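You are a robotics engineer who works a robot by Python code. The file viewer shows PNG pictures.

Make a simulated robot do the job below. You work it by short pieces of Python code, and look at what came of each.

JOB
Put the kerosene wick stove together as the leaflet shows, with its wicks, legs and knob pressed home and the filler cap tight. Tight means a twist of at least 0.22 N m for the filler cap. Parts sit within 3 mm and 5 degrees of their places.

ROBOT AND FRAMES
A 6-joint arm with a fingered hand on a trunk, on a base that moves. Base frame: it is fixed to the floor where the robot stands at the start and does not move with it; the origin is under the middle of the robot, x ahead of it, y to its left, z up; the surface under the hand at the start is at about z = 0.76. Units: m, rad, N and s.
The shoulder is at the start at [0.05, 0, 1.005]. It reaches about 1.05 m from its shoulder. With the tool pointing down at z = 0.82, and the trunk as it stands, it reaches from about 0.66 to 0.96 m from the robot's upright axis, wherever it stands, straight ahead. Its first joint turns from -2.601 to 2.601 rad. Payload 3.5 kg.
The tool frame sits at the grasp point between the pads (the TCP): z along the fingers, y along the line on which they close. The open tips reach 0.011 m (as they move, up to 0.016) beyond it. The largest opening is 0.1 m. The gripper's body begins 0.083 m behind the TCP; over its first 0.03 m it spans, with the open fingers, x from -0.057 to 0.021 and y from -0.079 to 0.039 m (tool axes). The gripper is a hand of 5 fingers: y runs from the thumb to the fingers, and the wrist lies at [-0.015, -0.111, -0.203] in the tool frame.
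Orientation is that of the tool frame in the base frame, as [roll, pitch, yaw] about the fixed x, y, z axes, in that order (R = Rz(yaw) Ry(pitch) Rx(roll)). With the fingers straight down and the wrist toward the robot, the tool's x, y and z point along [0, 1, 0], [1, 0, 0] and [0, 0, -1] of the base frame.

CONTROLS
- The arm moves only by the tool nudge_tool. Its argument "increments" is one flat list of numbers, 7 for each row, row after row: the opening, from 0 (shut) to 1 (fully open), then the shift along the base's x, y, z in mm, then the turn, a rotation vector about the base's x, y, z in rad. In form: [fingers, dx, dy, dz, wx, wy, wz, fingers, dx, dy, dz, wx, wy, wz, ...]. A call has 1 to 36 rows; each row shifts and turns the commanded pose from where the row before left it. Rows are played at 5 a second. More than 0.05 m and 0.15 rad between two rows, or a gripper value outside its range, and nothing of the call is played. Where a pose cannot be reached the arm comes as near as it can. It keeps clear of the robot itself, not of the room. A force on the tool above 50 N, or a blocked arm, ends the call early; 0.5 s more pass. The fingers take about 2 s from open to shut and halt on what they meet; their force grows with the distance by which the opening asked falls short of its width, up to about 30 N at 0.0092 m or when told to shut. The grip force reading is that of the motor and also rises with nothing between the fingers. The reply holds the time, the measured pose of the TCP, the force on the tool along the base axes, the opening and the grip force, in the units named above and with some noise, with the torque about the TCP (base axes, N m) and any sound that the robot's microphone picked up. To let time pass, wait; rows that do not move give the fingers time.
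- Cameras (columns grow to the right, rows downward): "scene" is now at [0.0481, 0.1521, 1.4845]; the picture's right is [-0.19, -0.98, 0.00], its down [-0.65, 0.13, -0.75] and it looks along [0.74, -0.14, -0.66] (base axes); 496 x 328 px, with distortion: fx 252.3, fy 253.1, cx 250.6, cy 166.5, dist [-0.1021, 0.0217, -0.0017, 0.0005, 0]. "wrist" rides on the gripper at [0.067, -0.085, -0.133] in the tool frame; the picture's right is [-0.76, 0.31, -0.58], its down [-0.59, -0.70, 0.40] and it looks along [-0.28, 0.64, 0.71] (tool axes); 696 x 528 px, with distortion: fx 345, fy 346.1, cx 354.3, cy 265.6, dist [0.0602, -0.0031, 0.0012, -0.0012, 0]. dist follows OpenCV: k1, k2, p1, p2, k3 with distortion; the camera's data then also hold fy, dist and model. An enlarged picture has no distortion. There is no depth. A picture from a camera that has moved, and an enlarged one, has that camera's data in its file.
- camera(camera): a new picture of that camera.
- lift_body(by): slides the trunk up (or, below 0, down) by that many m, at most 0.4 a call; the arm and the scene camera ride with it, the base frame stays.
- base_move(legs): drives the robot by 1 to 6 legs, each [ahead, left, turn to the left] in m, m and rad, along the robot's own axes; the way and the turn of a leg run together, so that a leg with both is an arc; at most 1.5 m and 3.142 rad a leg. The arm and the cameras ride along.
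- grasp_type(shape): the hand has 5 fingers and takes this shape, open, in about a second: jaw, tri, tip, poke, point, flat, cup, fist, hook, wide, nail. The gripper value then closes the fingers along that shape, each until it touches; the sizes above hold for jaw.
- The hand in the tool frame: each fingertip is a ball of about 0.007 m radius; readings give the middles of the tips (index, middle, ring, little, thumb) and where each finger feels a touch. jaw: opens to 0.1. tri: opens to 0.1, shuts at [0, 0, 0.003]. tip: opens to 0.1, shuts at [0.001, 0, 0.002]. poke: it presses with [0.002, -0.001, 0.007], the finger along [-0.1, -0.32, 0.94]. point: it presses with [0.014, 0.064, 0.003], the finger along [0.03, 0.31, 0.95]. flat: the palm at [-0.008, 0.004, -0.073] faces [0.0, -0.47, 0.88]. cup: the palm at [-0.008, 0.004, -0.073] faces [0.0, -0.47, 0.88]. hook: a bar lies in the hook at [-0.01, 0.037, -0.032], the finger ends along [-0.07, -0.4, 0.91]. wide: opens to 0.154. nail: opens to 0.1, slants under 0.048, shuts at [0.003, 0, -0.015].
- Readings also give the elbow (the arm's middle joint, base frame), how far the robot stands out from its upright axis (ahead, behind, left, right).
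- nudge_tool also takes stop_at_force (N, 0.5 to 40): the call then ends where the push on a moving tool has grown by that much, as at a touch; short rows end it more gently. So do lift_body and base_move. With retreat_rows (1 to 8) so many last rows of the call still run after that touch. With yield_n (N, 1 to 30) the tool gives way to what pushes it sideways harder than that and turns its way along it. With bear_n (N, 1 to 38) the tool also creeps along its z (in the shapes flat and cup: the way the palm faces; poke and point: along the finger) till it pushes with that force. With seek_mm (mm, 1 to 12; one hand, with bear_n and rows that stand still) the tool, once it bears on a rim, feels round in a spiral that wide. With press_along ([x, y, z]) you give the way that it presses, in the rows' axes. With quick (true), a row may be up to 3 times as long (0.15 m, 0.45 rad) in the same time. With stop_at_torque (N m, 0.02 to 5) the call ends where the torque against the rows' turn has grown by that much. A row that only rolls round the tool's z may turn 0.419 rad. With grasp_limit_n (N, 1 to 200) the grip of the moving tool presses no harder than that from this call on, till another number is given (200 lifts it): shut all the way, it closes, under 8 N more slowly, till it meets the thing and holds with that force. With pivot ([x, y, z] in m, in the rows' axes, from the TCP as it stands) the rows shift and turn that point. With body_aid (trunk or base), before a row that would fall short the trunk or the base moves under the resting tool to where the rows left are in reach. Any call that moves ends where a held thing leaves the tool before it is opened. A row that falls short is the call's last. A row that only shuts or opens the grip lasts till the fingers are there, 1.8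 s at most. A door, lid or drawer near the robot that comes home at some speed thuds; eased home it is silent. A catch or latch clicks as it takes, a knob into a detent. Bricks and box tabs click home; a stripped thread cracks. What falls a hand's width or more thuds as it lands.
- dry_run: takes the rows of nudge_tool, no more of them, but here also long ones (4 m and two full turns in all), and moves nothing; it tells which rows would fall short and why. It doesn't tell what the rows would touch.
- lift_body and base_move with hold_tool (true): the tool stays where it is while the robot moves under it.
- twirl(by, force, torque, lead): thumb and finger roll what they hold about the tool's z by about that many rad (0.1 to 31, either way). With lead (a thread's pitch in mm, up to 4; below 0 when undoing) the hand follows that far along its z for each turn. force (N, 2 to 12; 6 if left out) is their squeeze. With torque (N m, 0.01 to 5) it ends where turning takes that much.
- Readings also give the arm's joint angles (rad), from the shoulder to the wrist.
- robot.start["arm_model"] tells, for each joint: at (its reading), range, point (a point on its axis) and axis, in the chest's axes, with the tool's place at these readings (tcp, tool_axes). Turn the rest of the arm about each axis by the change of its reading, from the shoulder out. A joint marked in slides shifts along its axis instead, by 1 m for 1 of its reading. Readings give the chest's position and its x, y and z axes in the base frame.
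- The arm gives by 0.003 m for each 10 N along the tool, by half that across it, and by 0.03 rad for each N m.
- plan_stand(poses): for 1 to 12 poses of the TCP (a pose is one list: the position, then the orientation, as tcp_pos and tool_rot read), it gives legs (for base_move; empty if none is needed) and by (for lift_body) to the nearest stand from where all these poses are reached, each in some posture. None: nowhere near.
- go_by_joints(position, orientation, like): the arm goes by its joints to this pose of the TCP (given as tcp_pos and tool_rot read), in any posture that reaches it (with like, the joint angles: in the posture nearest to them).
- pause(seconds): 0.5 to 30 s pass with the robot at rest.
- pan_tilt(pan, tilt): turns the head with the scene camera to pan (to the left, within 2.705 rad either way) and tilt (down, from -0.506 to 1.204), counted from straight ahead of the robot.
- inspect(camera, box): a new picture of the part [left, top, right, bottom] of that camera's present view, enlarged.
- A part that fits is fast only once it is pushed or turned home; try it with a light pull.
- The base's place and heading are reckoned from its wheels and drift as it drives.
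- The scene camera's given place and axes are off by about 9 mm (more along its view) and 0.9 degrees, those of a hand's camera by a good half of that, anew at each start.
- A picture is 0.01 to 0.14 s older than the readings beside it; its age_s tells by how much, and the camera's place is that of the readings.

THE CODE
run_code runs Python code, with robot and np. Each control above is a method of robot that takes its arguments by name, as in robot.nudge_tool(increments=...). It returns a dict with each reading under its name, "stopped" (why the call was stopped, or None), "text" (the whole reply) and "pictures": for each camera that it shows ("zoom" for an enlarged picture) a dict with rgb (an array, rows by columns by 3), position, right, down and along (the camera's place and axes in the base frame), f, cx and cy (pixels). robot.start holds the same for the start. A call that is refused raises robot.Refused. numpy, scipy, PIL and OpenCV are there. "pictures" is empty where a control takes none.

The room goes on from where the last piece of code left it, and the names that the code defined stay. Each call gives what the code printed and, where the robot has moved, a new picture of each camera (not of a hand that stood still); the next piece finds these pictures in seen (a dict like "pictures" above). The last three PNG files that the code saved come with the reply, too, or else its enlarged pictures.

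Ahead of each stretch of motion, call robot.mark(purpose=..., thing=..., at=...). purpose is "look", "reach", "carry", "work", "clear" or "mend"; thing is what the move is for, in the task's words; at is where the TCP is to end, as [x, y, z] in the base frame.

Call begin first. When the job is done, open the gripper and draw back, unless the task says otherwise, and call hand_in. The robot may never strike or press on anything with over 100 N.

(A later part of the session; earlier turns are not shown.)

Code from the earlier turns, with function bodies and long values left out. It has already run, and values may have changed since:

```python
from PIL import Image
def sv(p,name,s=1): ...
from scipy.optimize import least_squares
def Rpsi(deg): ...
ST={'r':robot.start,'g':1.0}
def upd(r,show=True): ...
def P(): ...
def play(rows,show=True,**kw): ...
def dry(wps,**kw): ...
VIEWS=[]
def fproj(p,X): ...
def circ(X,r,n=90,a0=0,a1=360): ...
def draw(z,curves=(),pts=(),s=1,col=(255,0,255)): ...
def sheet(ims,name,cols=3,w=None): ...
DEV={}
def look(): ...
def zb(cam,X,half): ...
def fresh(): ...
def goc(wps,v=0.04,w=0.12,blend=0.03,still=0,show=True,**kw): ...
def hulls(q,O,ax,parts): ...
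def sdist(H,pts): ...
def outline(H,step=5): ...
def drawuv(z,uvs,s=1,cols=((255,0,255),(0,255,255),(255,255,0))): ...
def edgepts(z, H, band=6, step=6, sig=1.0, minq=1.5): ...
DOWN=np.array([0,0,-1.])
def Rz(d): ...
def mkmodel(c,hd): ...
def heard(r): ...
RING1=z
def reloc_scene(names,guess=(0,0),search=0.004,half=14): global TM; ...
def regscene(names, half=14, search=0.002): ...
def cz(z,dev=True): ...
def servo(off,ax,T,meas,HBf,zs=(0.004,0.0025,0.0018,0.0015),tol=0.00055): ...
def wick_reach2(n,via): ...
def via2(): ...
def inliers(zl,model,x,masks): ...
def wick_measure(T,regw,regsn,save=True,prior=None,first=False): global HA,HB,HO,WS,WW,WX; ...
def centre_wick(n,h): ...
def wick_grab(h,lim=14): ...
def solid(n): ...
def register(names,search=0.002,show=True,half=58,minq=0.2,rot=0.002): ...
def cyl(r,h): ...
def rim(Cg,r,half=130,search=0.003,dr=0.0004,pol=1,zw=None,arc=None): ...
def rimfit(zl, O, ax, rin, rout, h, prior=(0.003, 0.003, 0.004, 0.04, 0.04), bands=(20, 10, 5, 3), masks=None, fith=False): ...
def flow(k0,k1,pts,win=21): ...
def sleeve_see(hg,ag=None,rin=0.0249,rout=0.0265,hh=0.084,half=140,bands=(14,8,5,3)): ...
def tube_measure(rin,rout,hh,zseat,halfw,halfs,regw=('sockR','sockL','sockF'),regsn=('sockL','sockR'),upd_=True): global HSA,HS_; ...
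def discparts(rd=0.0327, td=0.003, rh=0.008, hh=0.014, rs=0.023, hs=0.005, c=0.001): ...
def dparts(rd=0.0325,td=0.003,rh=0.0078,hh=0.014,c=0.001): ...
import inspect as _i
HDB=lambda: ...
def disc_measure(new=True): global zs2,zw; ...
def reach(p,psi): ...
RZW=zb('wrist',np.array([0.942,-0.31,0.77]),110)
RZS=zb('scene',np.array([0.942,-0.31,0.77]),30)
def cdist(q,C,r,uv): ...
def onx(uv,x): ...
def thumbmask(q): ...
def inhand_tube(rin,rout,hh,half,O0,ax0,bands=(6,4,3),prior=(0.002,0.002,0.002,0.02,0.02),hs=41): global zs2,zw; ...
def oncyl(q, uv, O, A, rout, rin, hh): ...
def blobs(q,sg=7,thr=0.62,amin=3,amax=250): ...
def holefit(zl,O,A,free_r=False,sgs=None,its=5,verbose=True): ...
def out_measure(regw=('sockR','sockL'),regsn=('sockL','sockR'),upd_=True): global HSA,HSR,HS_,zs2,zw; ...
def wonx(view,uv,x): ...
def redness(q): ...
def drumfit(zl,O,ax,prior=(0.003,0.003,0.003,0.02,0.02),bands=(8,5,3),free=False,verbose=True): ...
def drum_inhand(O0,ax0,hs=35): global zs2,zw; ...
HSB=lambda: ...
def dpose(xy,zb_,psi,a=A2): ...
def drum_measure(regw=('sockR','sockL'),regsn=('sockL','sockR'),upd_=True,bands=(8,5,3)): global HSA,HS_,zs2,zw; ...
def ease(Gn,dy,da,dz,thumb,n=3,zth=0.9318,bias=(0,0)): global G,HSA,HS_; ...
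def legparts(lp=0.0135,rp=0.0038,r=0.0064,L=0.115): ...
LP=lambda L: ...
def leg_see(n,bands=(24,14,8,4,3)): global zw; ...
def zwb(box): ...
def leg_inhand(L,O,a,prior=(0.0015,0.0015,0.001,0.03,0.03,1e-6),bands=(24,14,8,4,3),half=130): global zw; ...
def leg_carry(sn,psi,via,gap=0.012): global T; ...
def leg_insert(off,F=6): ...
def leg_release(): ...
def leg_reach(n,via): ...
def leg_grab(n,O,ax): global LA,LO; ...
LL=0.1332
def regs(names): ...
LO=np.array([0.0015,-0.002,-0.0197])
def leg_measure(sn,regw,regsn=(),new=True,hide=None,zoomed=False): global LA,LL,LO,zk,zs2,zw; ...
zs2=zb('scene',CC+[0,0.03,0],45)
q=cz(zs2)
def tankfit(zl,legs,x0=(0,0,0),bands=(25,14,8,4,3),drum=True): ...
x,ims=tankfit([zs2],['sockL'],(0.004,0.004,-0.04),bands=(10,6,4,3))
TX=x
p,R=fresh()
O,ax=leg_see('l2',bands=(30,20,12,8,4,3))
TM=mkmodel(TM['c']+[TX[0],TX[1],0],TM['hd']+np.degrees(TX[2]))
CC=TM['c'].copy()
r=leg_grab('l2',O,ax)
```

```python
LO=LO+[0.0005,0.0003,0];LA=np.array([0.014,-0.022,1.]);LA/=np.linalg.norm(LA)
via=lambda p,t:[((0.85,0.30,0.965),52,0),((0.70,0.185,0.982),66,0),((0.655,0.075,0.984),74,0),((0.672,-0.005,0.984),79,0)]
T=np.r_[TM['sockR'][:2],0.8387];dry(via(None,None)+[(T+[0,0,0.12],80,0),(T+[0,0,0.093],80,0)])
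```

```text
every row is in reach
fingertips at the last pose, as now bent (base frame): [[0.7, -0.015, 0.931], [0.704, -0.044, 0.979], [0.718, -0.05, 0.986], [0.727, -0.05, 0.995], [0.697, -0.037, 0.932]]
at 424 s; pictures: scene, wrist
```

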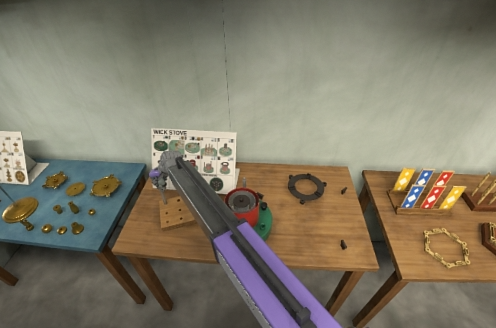

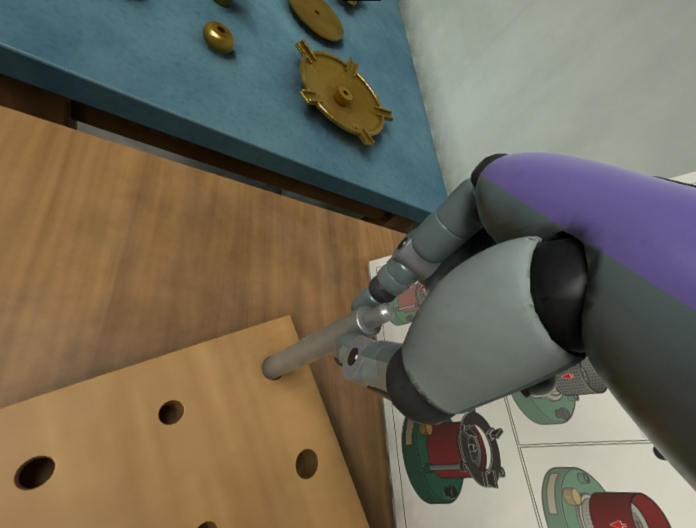

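```python
via=lambda p,t:[((0.85,0.30,0.965),52,0),((0.70,0.185,0.982),70,0),((0.655,0.075,0.984),82,0),((0.672,-0.005,0.982),89,0)]
dry(via(None,None)+[(T+[0,0,0.12],90,0),(T+[0,0,0.093],90,0)])
r=leg_carry('sockR',90,via,gap=0.013)
V=look();regs([]);zt=zb('scene',CC+[0,0,0.02],41)
x,ims=tankfit([zt],['sockL','sockF'],bands=(6,4,3));ims[0].save('z2.png')
TM=mkmodel(TM['c']+[x[0],x[1],0],TM['hd']+np.degrees(x[2]));CC=TM['c'].copy();T=np.r_[TM['sockR'][:2],0.8387]
print(CC,TM['hd'],regscene(['sockR'],search=0.002)*1e3)
register(['~sockR'],search=0.004,minq=0.12,rot=0.003)
off,ax=leg_measure('sockR',None,new=False)
```

```text
every row is in reach
fingertips at the last pose, as now bent (base frame): [[0.698, -0.015, 0.931], [0.707, -0.043, 0.979], [0.722, -0.047, 0.986], [0.731, -0.045, 0.995], [0.699, -0.038, 0.932]]
t 429.6 p [ 0.703  -0.029   0.9655] tilt/psi [-0.92 -1.29 89.76] F [0.1, -0.4, 0.3] T [-0.01, -0.02, 0.01] gap 0.0157 gf 11.9 STOP: None
[0.0006, 0.0119, 0.0027] [0.0008, -0.0117, 0.0031] [[0.0004, 0.0067, 0.003], None, None, None, [0.0004, -0.0055, 0.0032]]
view 132 cam in tool [  66.5  -84.8 -133.6]
scene reg: default
tank shift [-0.3188 -0.075 ] turn -0.34267236484218355
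[0.77   0.0416 0.8574] -16.560861789119336 [[ 0.1323 -1.0156  0.    ]]
reg 132 [ 0.2 -1.  -1.1  2.8 -3.4 -2.6] ['sockR'] [ 0. -0.]
n [146, 37, 118] med res 0.24
coarse [0.   0.03] top [  1.05   0.27 -20.28] axis [0.0062 0.0328 0.9994] pinch [1.2  1.04 3.29] scene dy -0.03 | foot-socket [ 5.53  4.43 14.15] world axis [ 0.0148  0.0578 -0.9982]
at 430 s; pictures: scene, wrist, z2.png, z1.png
```

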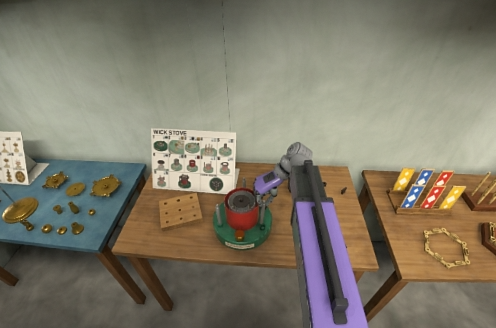

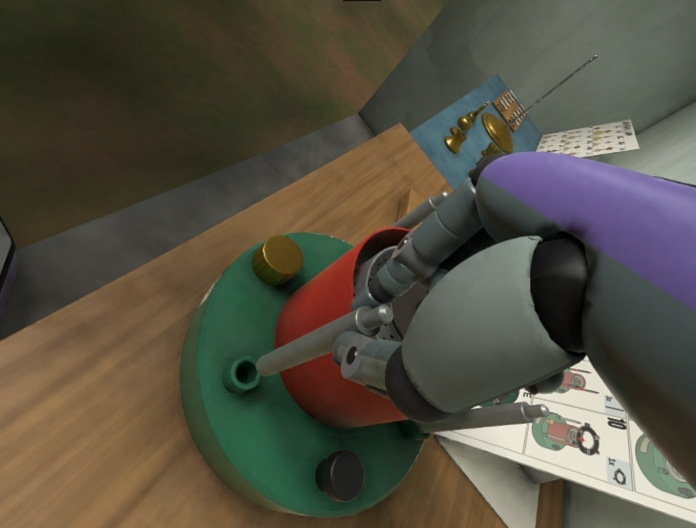

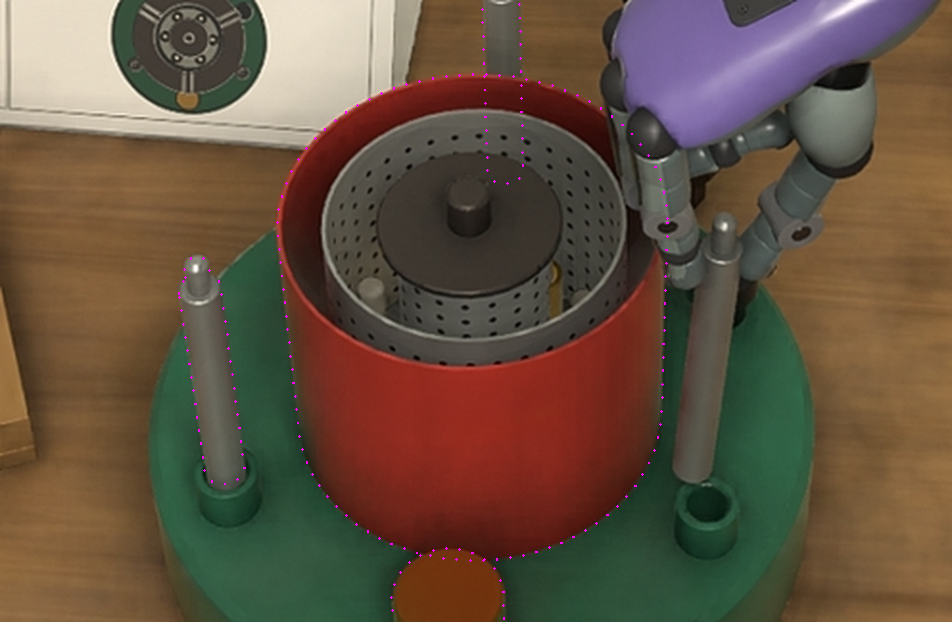

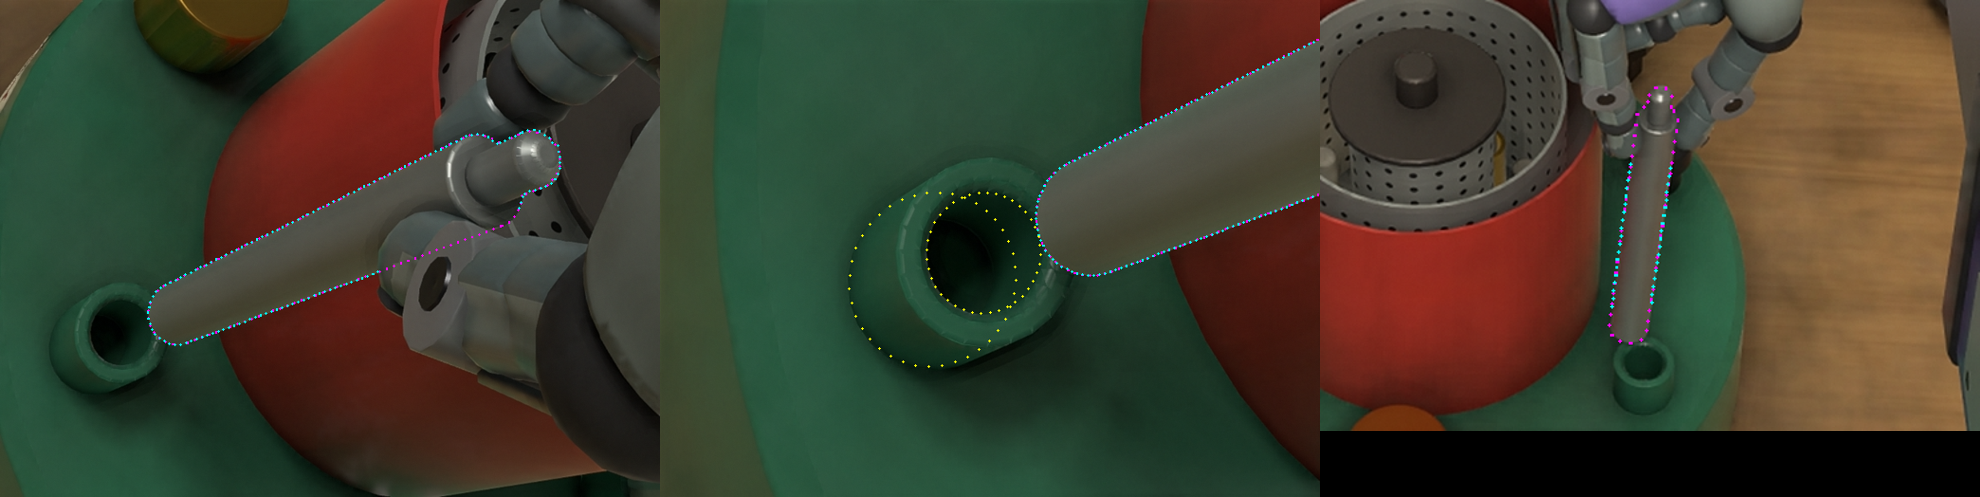

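```python
TM=mkmodel(TM['c']+[0,-0.0003,0],TM['hd']+0.3);CC=TM['c'].copy();T=np.r_[TM['sockR'][:2],0.8387]
register(['sockR'],search=0.004,minq=0.12,rot=0.003);off,ax=leg_measure('sockR',None,new=False)
off,ok=servo(off,ax,T,lambda:leg_measure('sockR',['~sockR']),lambda:LO+LA*LL,zs=(0.0035,),tol=0.0007);print(ok,ST['r']['clock'],ST['r']['fingertips'],ST['r'].get('touch'),ST['r']['grasp_force'])
```

```text
reg 132 [ 0.5 -1.5 -1.2  2.  -3.7 -2.9] ['sockR'] [0. 0.]
n [144, 37, 118] med res 0.24
coarse [0.   0.04] top [  1.11   0.17 -20.37] axis [0.0058 0.0334 0.9994] pinch [1.25 0.96 3.29] scene dy 0.29 | foot-socket [ 5.47  4.36 14.05] world axis [ 0.0154  0.0575 -0.9982]
move [ -3.43   1.44 -10.32]
view 133 cam in tool [  67.   -85.  -133.2]
reg 133 [ 1.  -1.2 -0.9  2.6 -4.6 -3. ] ['sockR'] [0. 0.]
scene reg: default
n [139, 37, 154] med res 0.24
coarse [0.   0.04] top [  1.04   0.23 -20.33] axis [0.0063 0.034  0.9994] pinch [1.19 1.03 3.29] scene dy 0.24 | foot-socket [-0.14 -0.21  3.23] world axis [ 0.0027 -0.0012 -1.    ]
True 431.0 [[0.0006, 0.0119, 0.0027], [-0.0077, -0.0145, -0.05], [-0.0223, -0.0191, -0.0539], [-0.0326, -0.0171, -0.0629], [0.0008, -0.0117, 0.0031]] [[0.001, 0.007, 0.0029], None, None, None, [0.0007, -0.0061, 0.0024]] 12.0
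at 431 s; pictures: scene, wrist, z1.png
```

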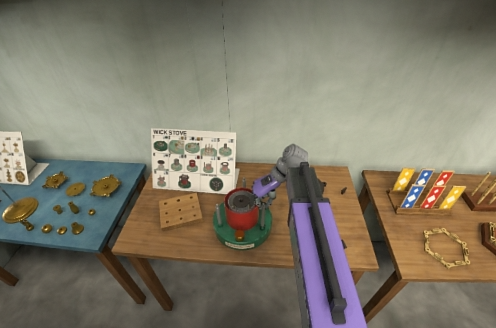

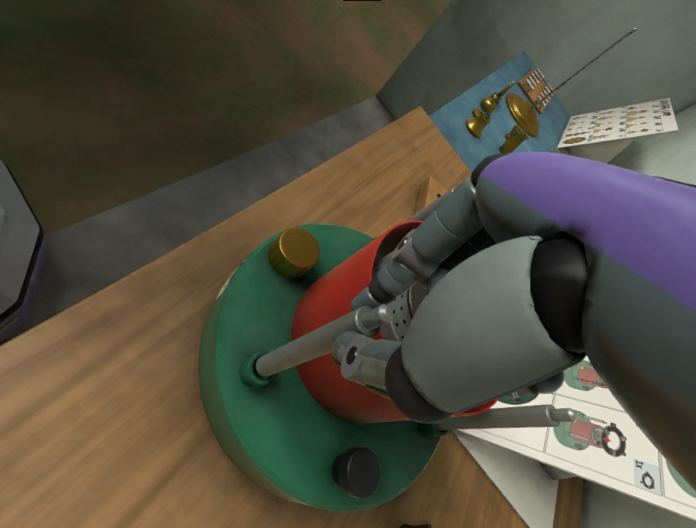

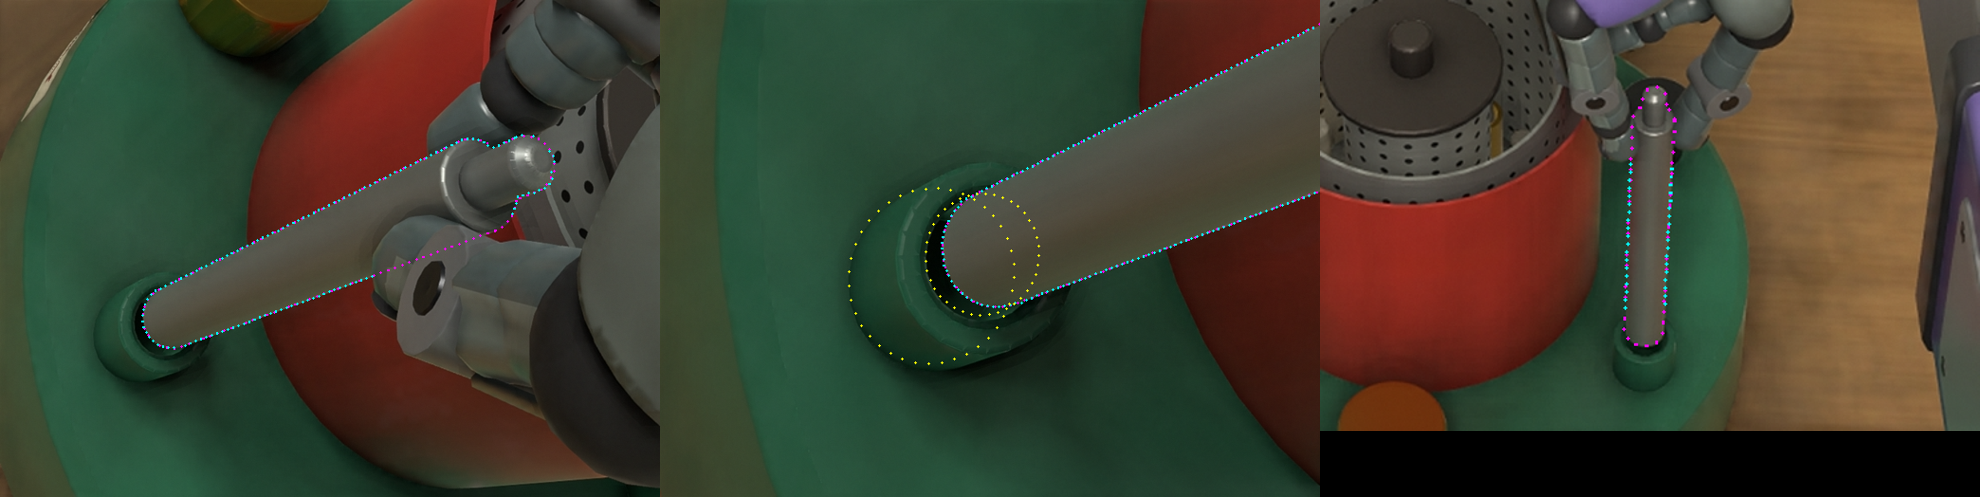

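```python
r,dz=leg_insert(off,F=5.5)
if heard(r) and dz>16:
    robot.mark(purpose='clear',thing='leg',at=[float(v) for v in P()+[0,0,0.04]])
    r=play([[0.29,0,0,0,0,0,0]]);print(r.get('touch'))
V=look();zk=zb('wrist',T+[0,0,0.05],110);zs2=zb('scene',CC+[0,0,0.04],41);sheet([Image.fromarray(zk['rgb']),Image.fromarray(zs2['rgb']).resize((992,648))],'z1.png')
```

```text
t 434.1 p [ 0.6976 -0.0246  0.9346] tilt/psi [-0.11  2.1  89.79] F [1.9, -1.2, 1.6] T [0.02, 0.01, -0.06] gap 0.0156 gf 12.0 STOP: stopped in row 13: the force on the tool changed by as much as was asked; the commanded pose now lies on the row's line, as far along as the tool got
depth 18.0 ['heard: snap'] [[0.0004, 0.0075, 0.003], None, None, None, [0.0003, -0.0059, 0.003]]
t 435.7 p [ 0.6968 -0.026   0.9332] tilt/psi [-0.06  2.1  89.73] F [-0.4, -0.4, -0.5] T [-0.01, -0.05, -0.03] gap 0.0273 gf 0.1 STOP: None
None
view 134 cam in tool [  66.1  -86.  -133.4]
at 436 s; pictures: scene, wrist, z1.png
```

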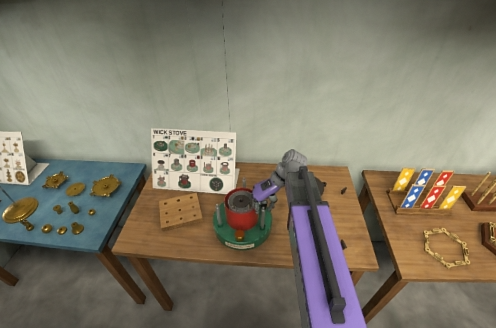

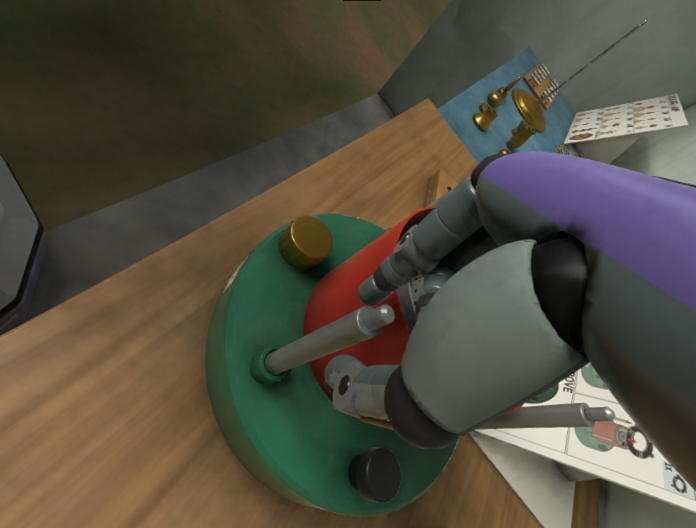

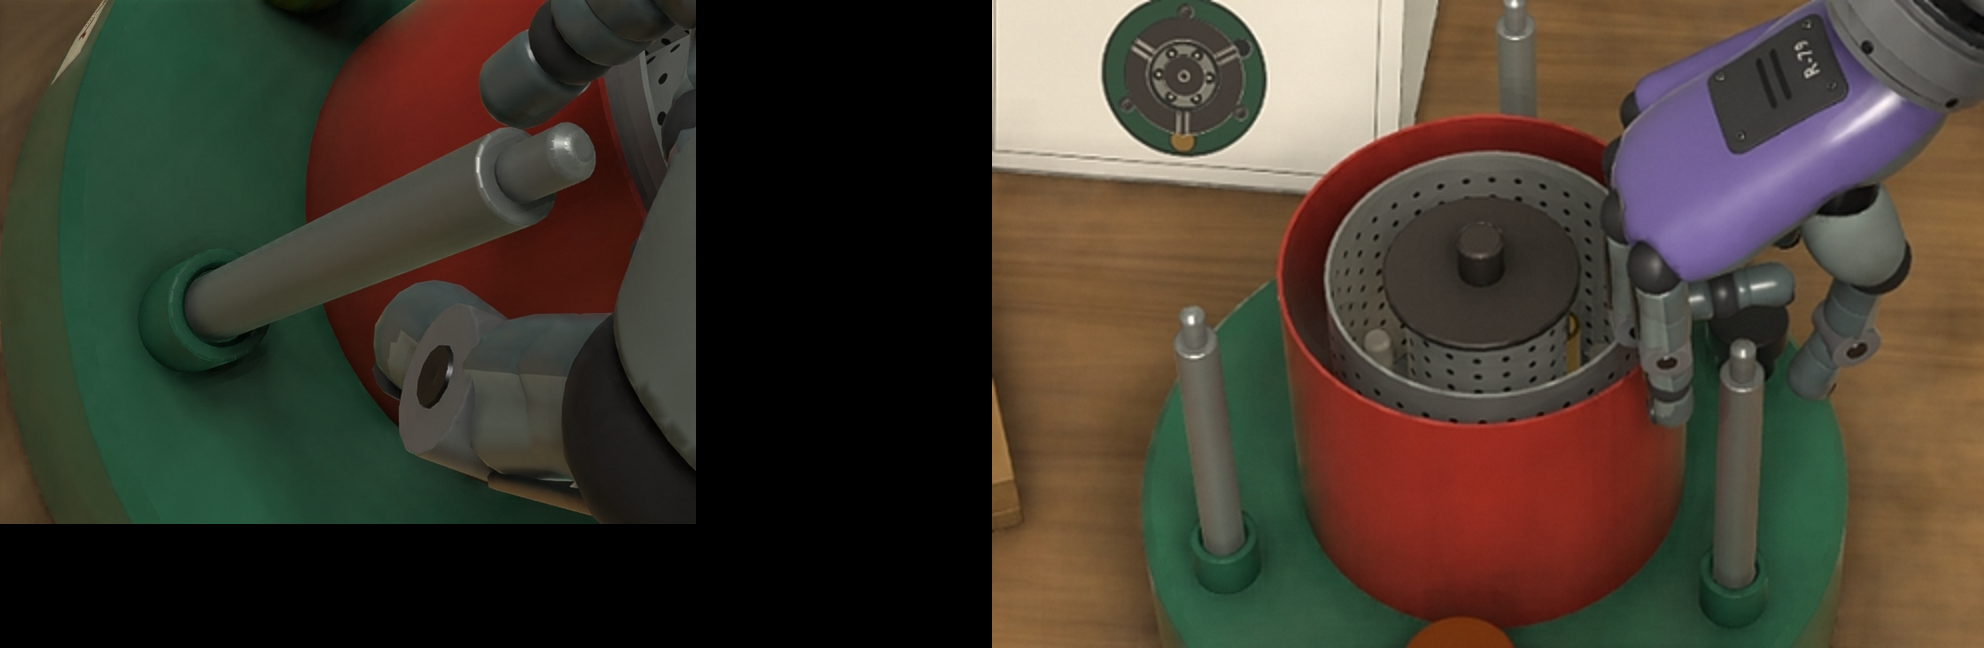

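```python
sv(RZS,'z1.png',3);sv(RZW,'z2.png',2);sv(RING1,'z3.png',2);print(RING1['cam'],RING1['position'],RING1['rgb'].shape)
```

```text
wrist [ 0.7613 -0.1284  1.0707] (524, 696, 3)
at 436 s; pictures: z1.png, z2.png, z3.png
```

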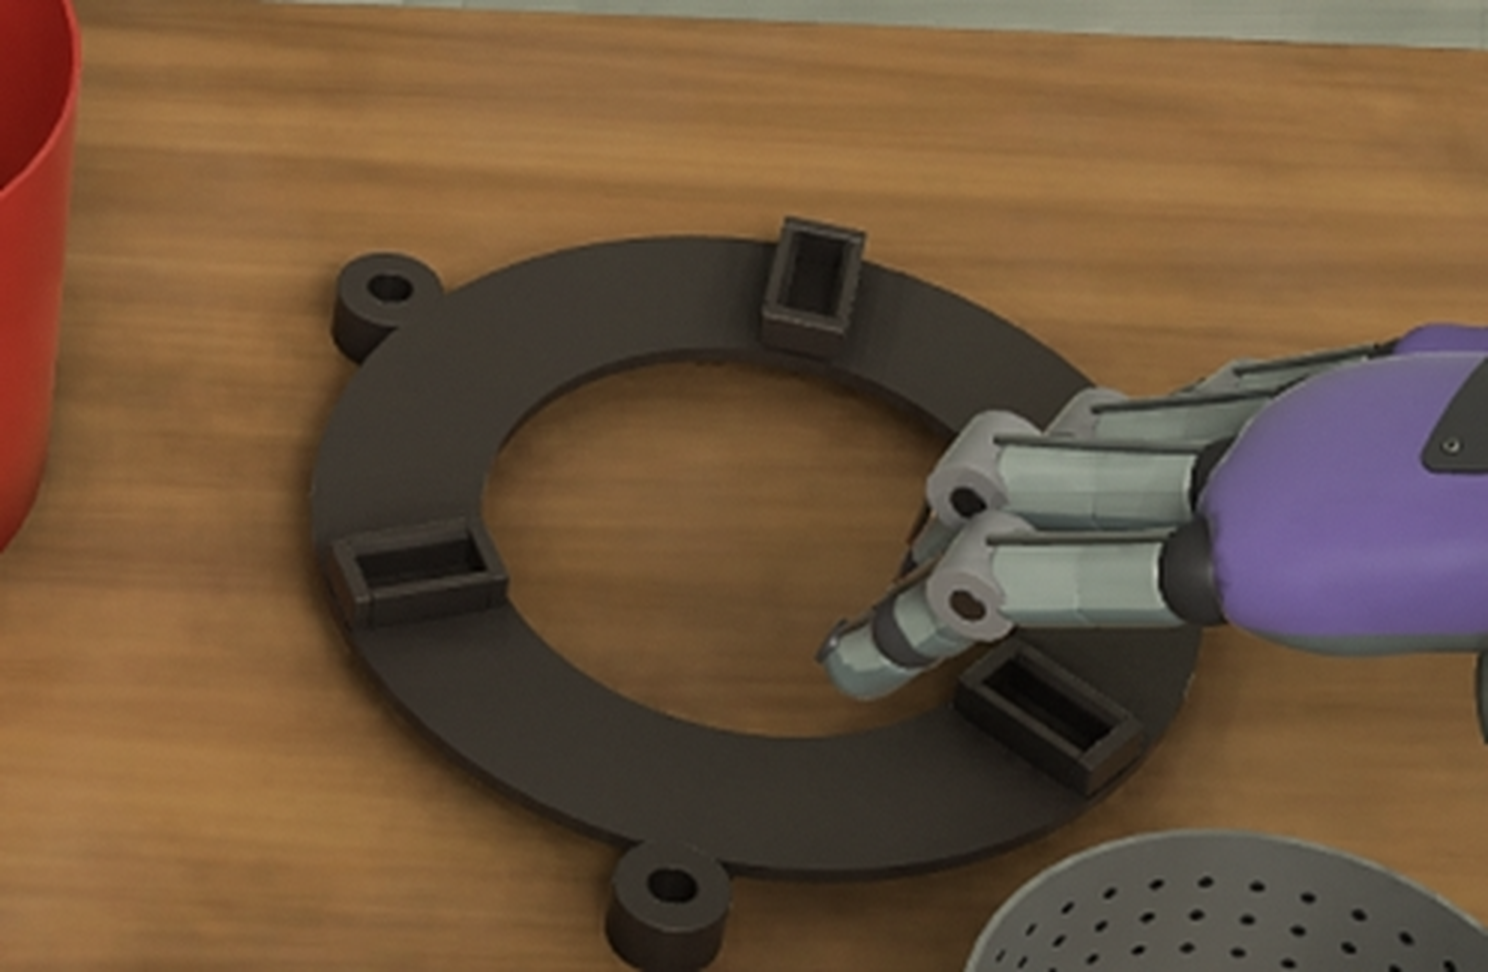

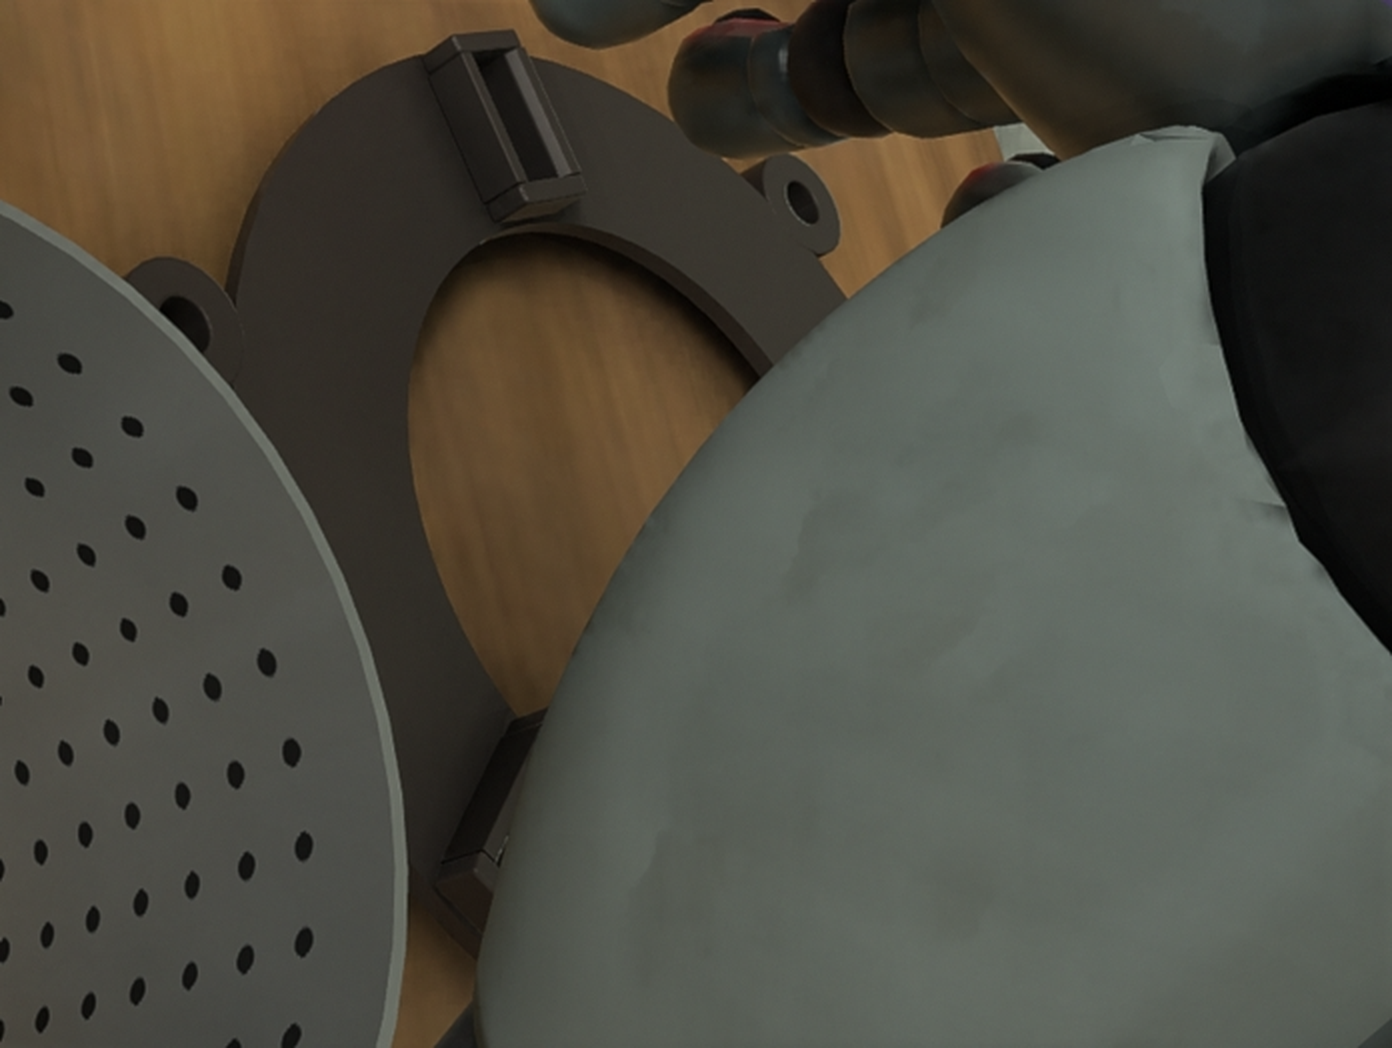

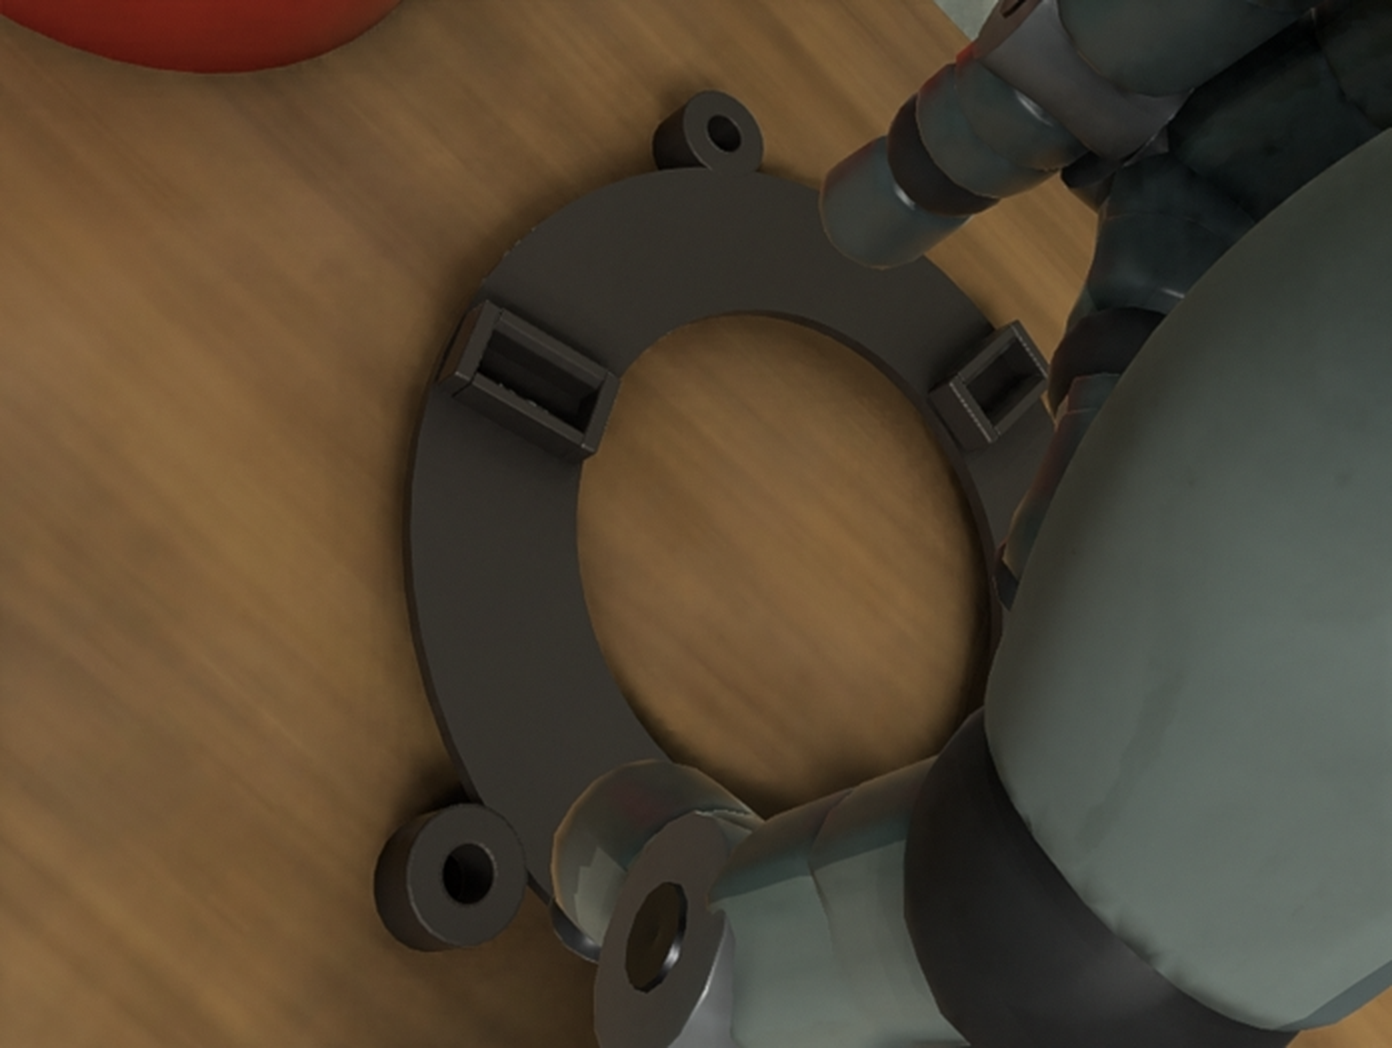

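```python
qs=cz(RZS);qw=cz(RZW);q1=cz(RING1)
def ringpts(c,hd,zt,g):
    # g: Ro,Ri,box r0,r1,half width,height
    E=[np.r_[c[0]+0.09925*np.cos(np.radians(hd+120*k)),c[1]+0.09925*np.sin(np.radians(hd+120*k)),zt] for k in range(3)];B=[]
    for k in range(3):
        a=np.radians(hd+60+120*k);u=np.array([np.cos(a),np.sin(a),0]);v=np.array([-u[1],u[0],0]);o=np.r_[c,zt+g[5]]
        B.append([o+u*g[3]+v*g[4],o+u*g[3]-v*g[4],o+u*g[2]-v*g[4],o+u*g[2]+v*g[4]])
    return np.array(E),np.array(B)
def near(q,X,uv): 
    pr=fproj(q,X.reshape(-1,3));return np.concatenate([pr[np.linalg.norm(pr-u,axis=1).argmin()]-u for u in uv])
S=lambda a,s:(np.array(a,float)+0.5)/s-0.5
def f(x):
    res=[];g=x[4:10]
    for q,c,hd,eyes,box,oe,ie,wt in ((qs,x[:2],x[2],S([(672,885),(389,288)],3),S([(333,541),(468,518),(507,580),(361,604),(786,218),(865,232),(848,323),(763,309),(958,680),(1143,730),(1090,768)],3),S([(313,490),(680,236),(1000,320),(500,788),(850,872)],3),S([(481,490),(690,347),(560,660),(800,738)],3),1.5),
        (qw,x[:2],x[2],S([(802,203),(185,325)],2),S([(453,37),(514,30),(586,191),(522,204)],2),S([(320,112),(640,95),(822,262)],2),S([(408,420),(440,590),(700,290)],2),0.6),
        (q1,x[10:12],x[12],S([(724,132),(469,874)],2),S([(489,301),(621,378),(592,453),(460,379),(1016,322),(948,381),(990,441)],2),S([(690,167),(530,232),(412,520),(470,770),(950,285)],2),S([(576,530),(745,309),(625,690)],2),1.0)):
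        E,B=ringpts(c,hd,x[3],g);C=np.r_[c,x[3]]
        res+=list(wt*near(q,E,eyes))+list(wt*near(q,B,box))+list(wt*cdist(q,C,g[0],oe)*1500)+list(wt*cdist(q,C,g[1],ie)*1500)
    return np.array(res)
m=least_squares(f,[0.935,-0.31,30,0.776,0.089,0.054,0.055,0.087,0.008,0.009,0.939,-0.303,30],loss='soft_l1',x_scale=[1e-3,1e-3,1]+[1e-3]*9+[1]);print(m.x,np.abs(m.fun).max(),np.median(np.abs(m.fun)))
RG=m.x[4:10];RC=np.r_[m.x[:2],m.x[3]];RHD=m.x[2]
def ringov(q,c,hd,zt,s=2):
    E,B=ringpts(c,hd,zt,RG);C=np.r_[c,zt]
    cs=[circ(C,RG[0]),circ(C,RG[1])]+[circ(e,0.0046,16) for e in E]+[circ(e,0.0105,24) for e in E]+[circ(np.r_[e[:2],zt-0.014],0.0105,24) for e in E]
    return draw(q,cs,pts=B.reshape(-1,3),s=s)
sheet([ringov(q1,m.x[10:12],m.x[12],m.x[3],1.4),ringov(qs,RC[:2],RHD,RC[2],2)],'z1.png')
```

```text
[ 0.9221 -0.3065 29.7626  0.7767  0.0903  0.0558  0.0575  0.0886  0.0087  0.0088  0.9238 -0.2987 30.3696] 4.791610815441686 0.6940038716942903
at 436 s; pictures: z1.png
```

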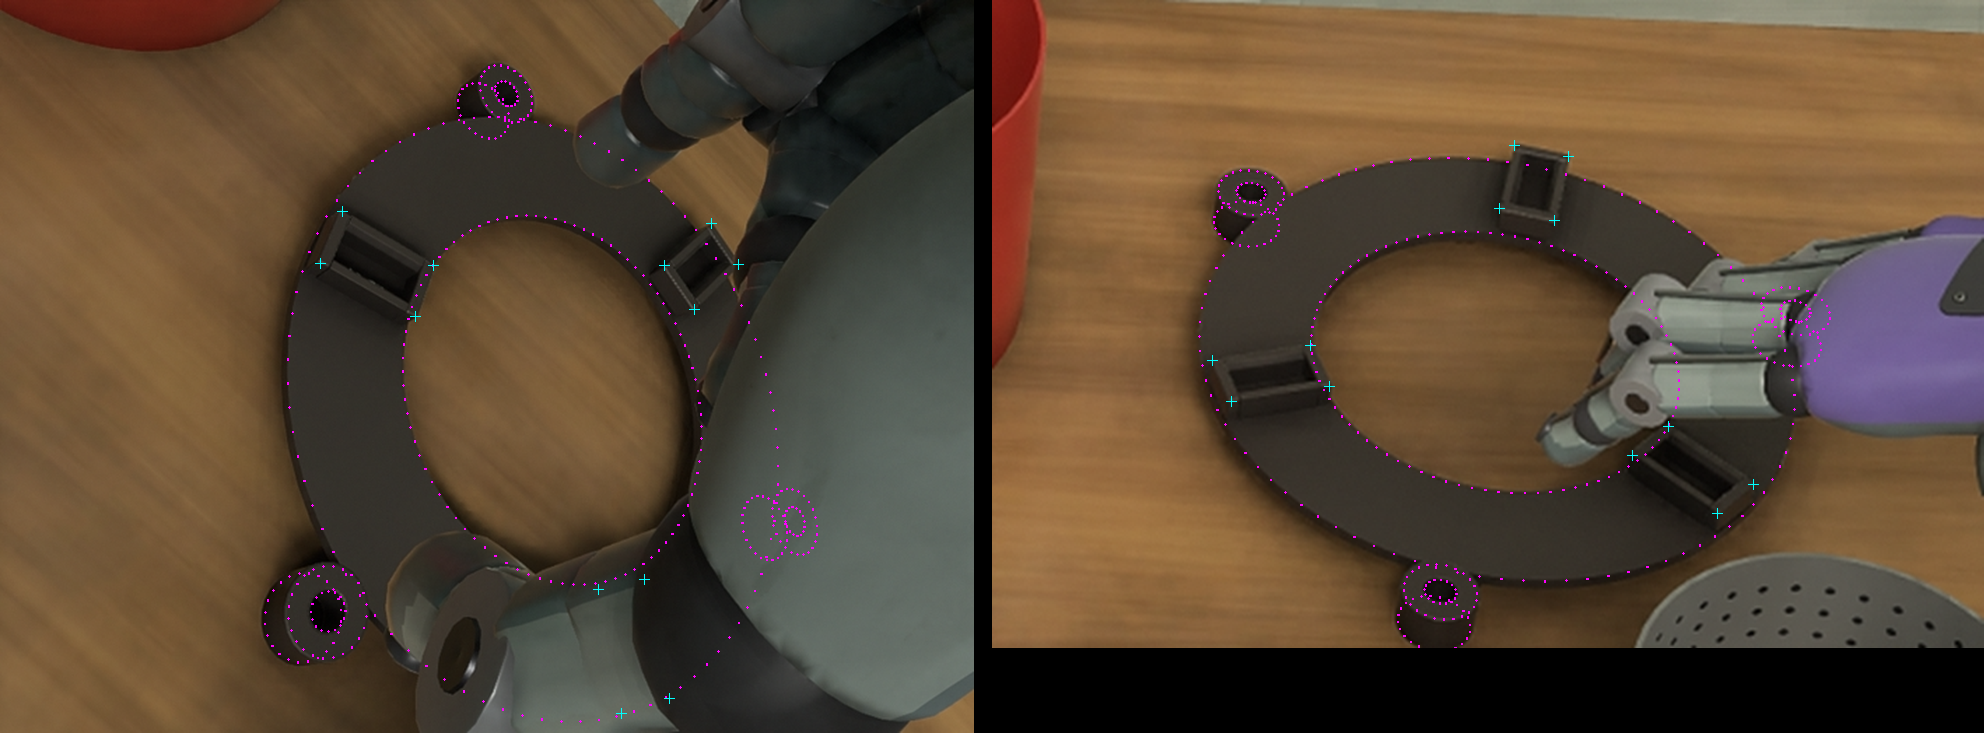

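```python
PS=-17;RW=Rpsi(PS);TR=np.r_[RC[:2],0.766]-RW@np.array([-0.011,0.0005,0])
p,R=fresh()
wps=[(p+[0,-0.002,0.042],Rpsi(88),0.35),((0.80,-0.17,0.95),40,0.7),(TR+[-0.015,0.015,0.085],PS+3,0.95),(TR+[0,0,0.055],PS,1.0)]
dry(wps+[(TR,PS,1.0)])
robot.mark(purpose='reach',thing='ring',at=[float(v) for v in TR])
r=goc(wps,v=0.04,w=0.135,blend=0.03)
r=upd(robot.grasp_type(shape='wide'));ST['g']=1.0
V=look();regs([]);zw=zb('wrist',RC,250);zt=zb('scene',CC+[0,0,0.05],45)
ringov(cz(zw),RC[:2],RHD,RC[2],1.5).save('z1.png')
x,ims=tankfit([zt],['sockL','sockF','sockR'],bands=(6,4,3));ims[0].save('z2.png')
```

```text
every row is in reach
fingertips at the last pose, as now bent (base frame): [[0.947, -0.302, 0.762], [0.912, -0.301, 0.8], [0.901, -0.313, 0.809], [0.901, -0.323, 0.818], [0.904, -0.289, 0.763]]
t 439.6 p [ 0.9249 -0.296   0.8196] tilt/psi [  0.34   0.09 -16.72] F [0.2, -0.5, 0.4] T [-0.03, -0.02, -0.01] gap 0.0614 gf 0.1 STOP: None
   cam-based [ 0.9252 -0.2957  0.8199] [  0.29   0.19 -16.78] err mm [ 0.4  0.1 -1.1]
t 440.9 p [ 0.9248 -0.2959  0.8195] tilt/psi [  0.34   0.09 -16.72] F [1.1, 0.2, 0.6] T [-0.03, -0.01, -0.01] gap 0.1525 gf 0.1 STOP: None
view 135 cam in tool [  66.2  -84.4 -133.4]
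scene reg: default
tank shift [-0.0205  0.1021] turn -0.29287287170352994
at 441 s; pictures: scene, wrist, z1.png, z2.png
```

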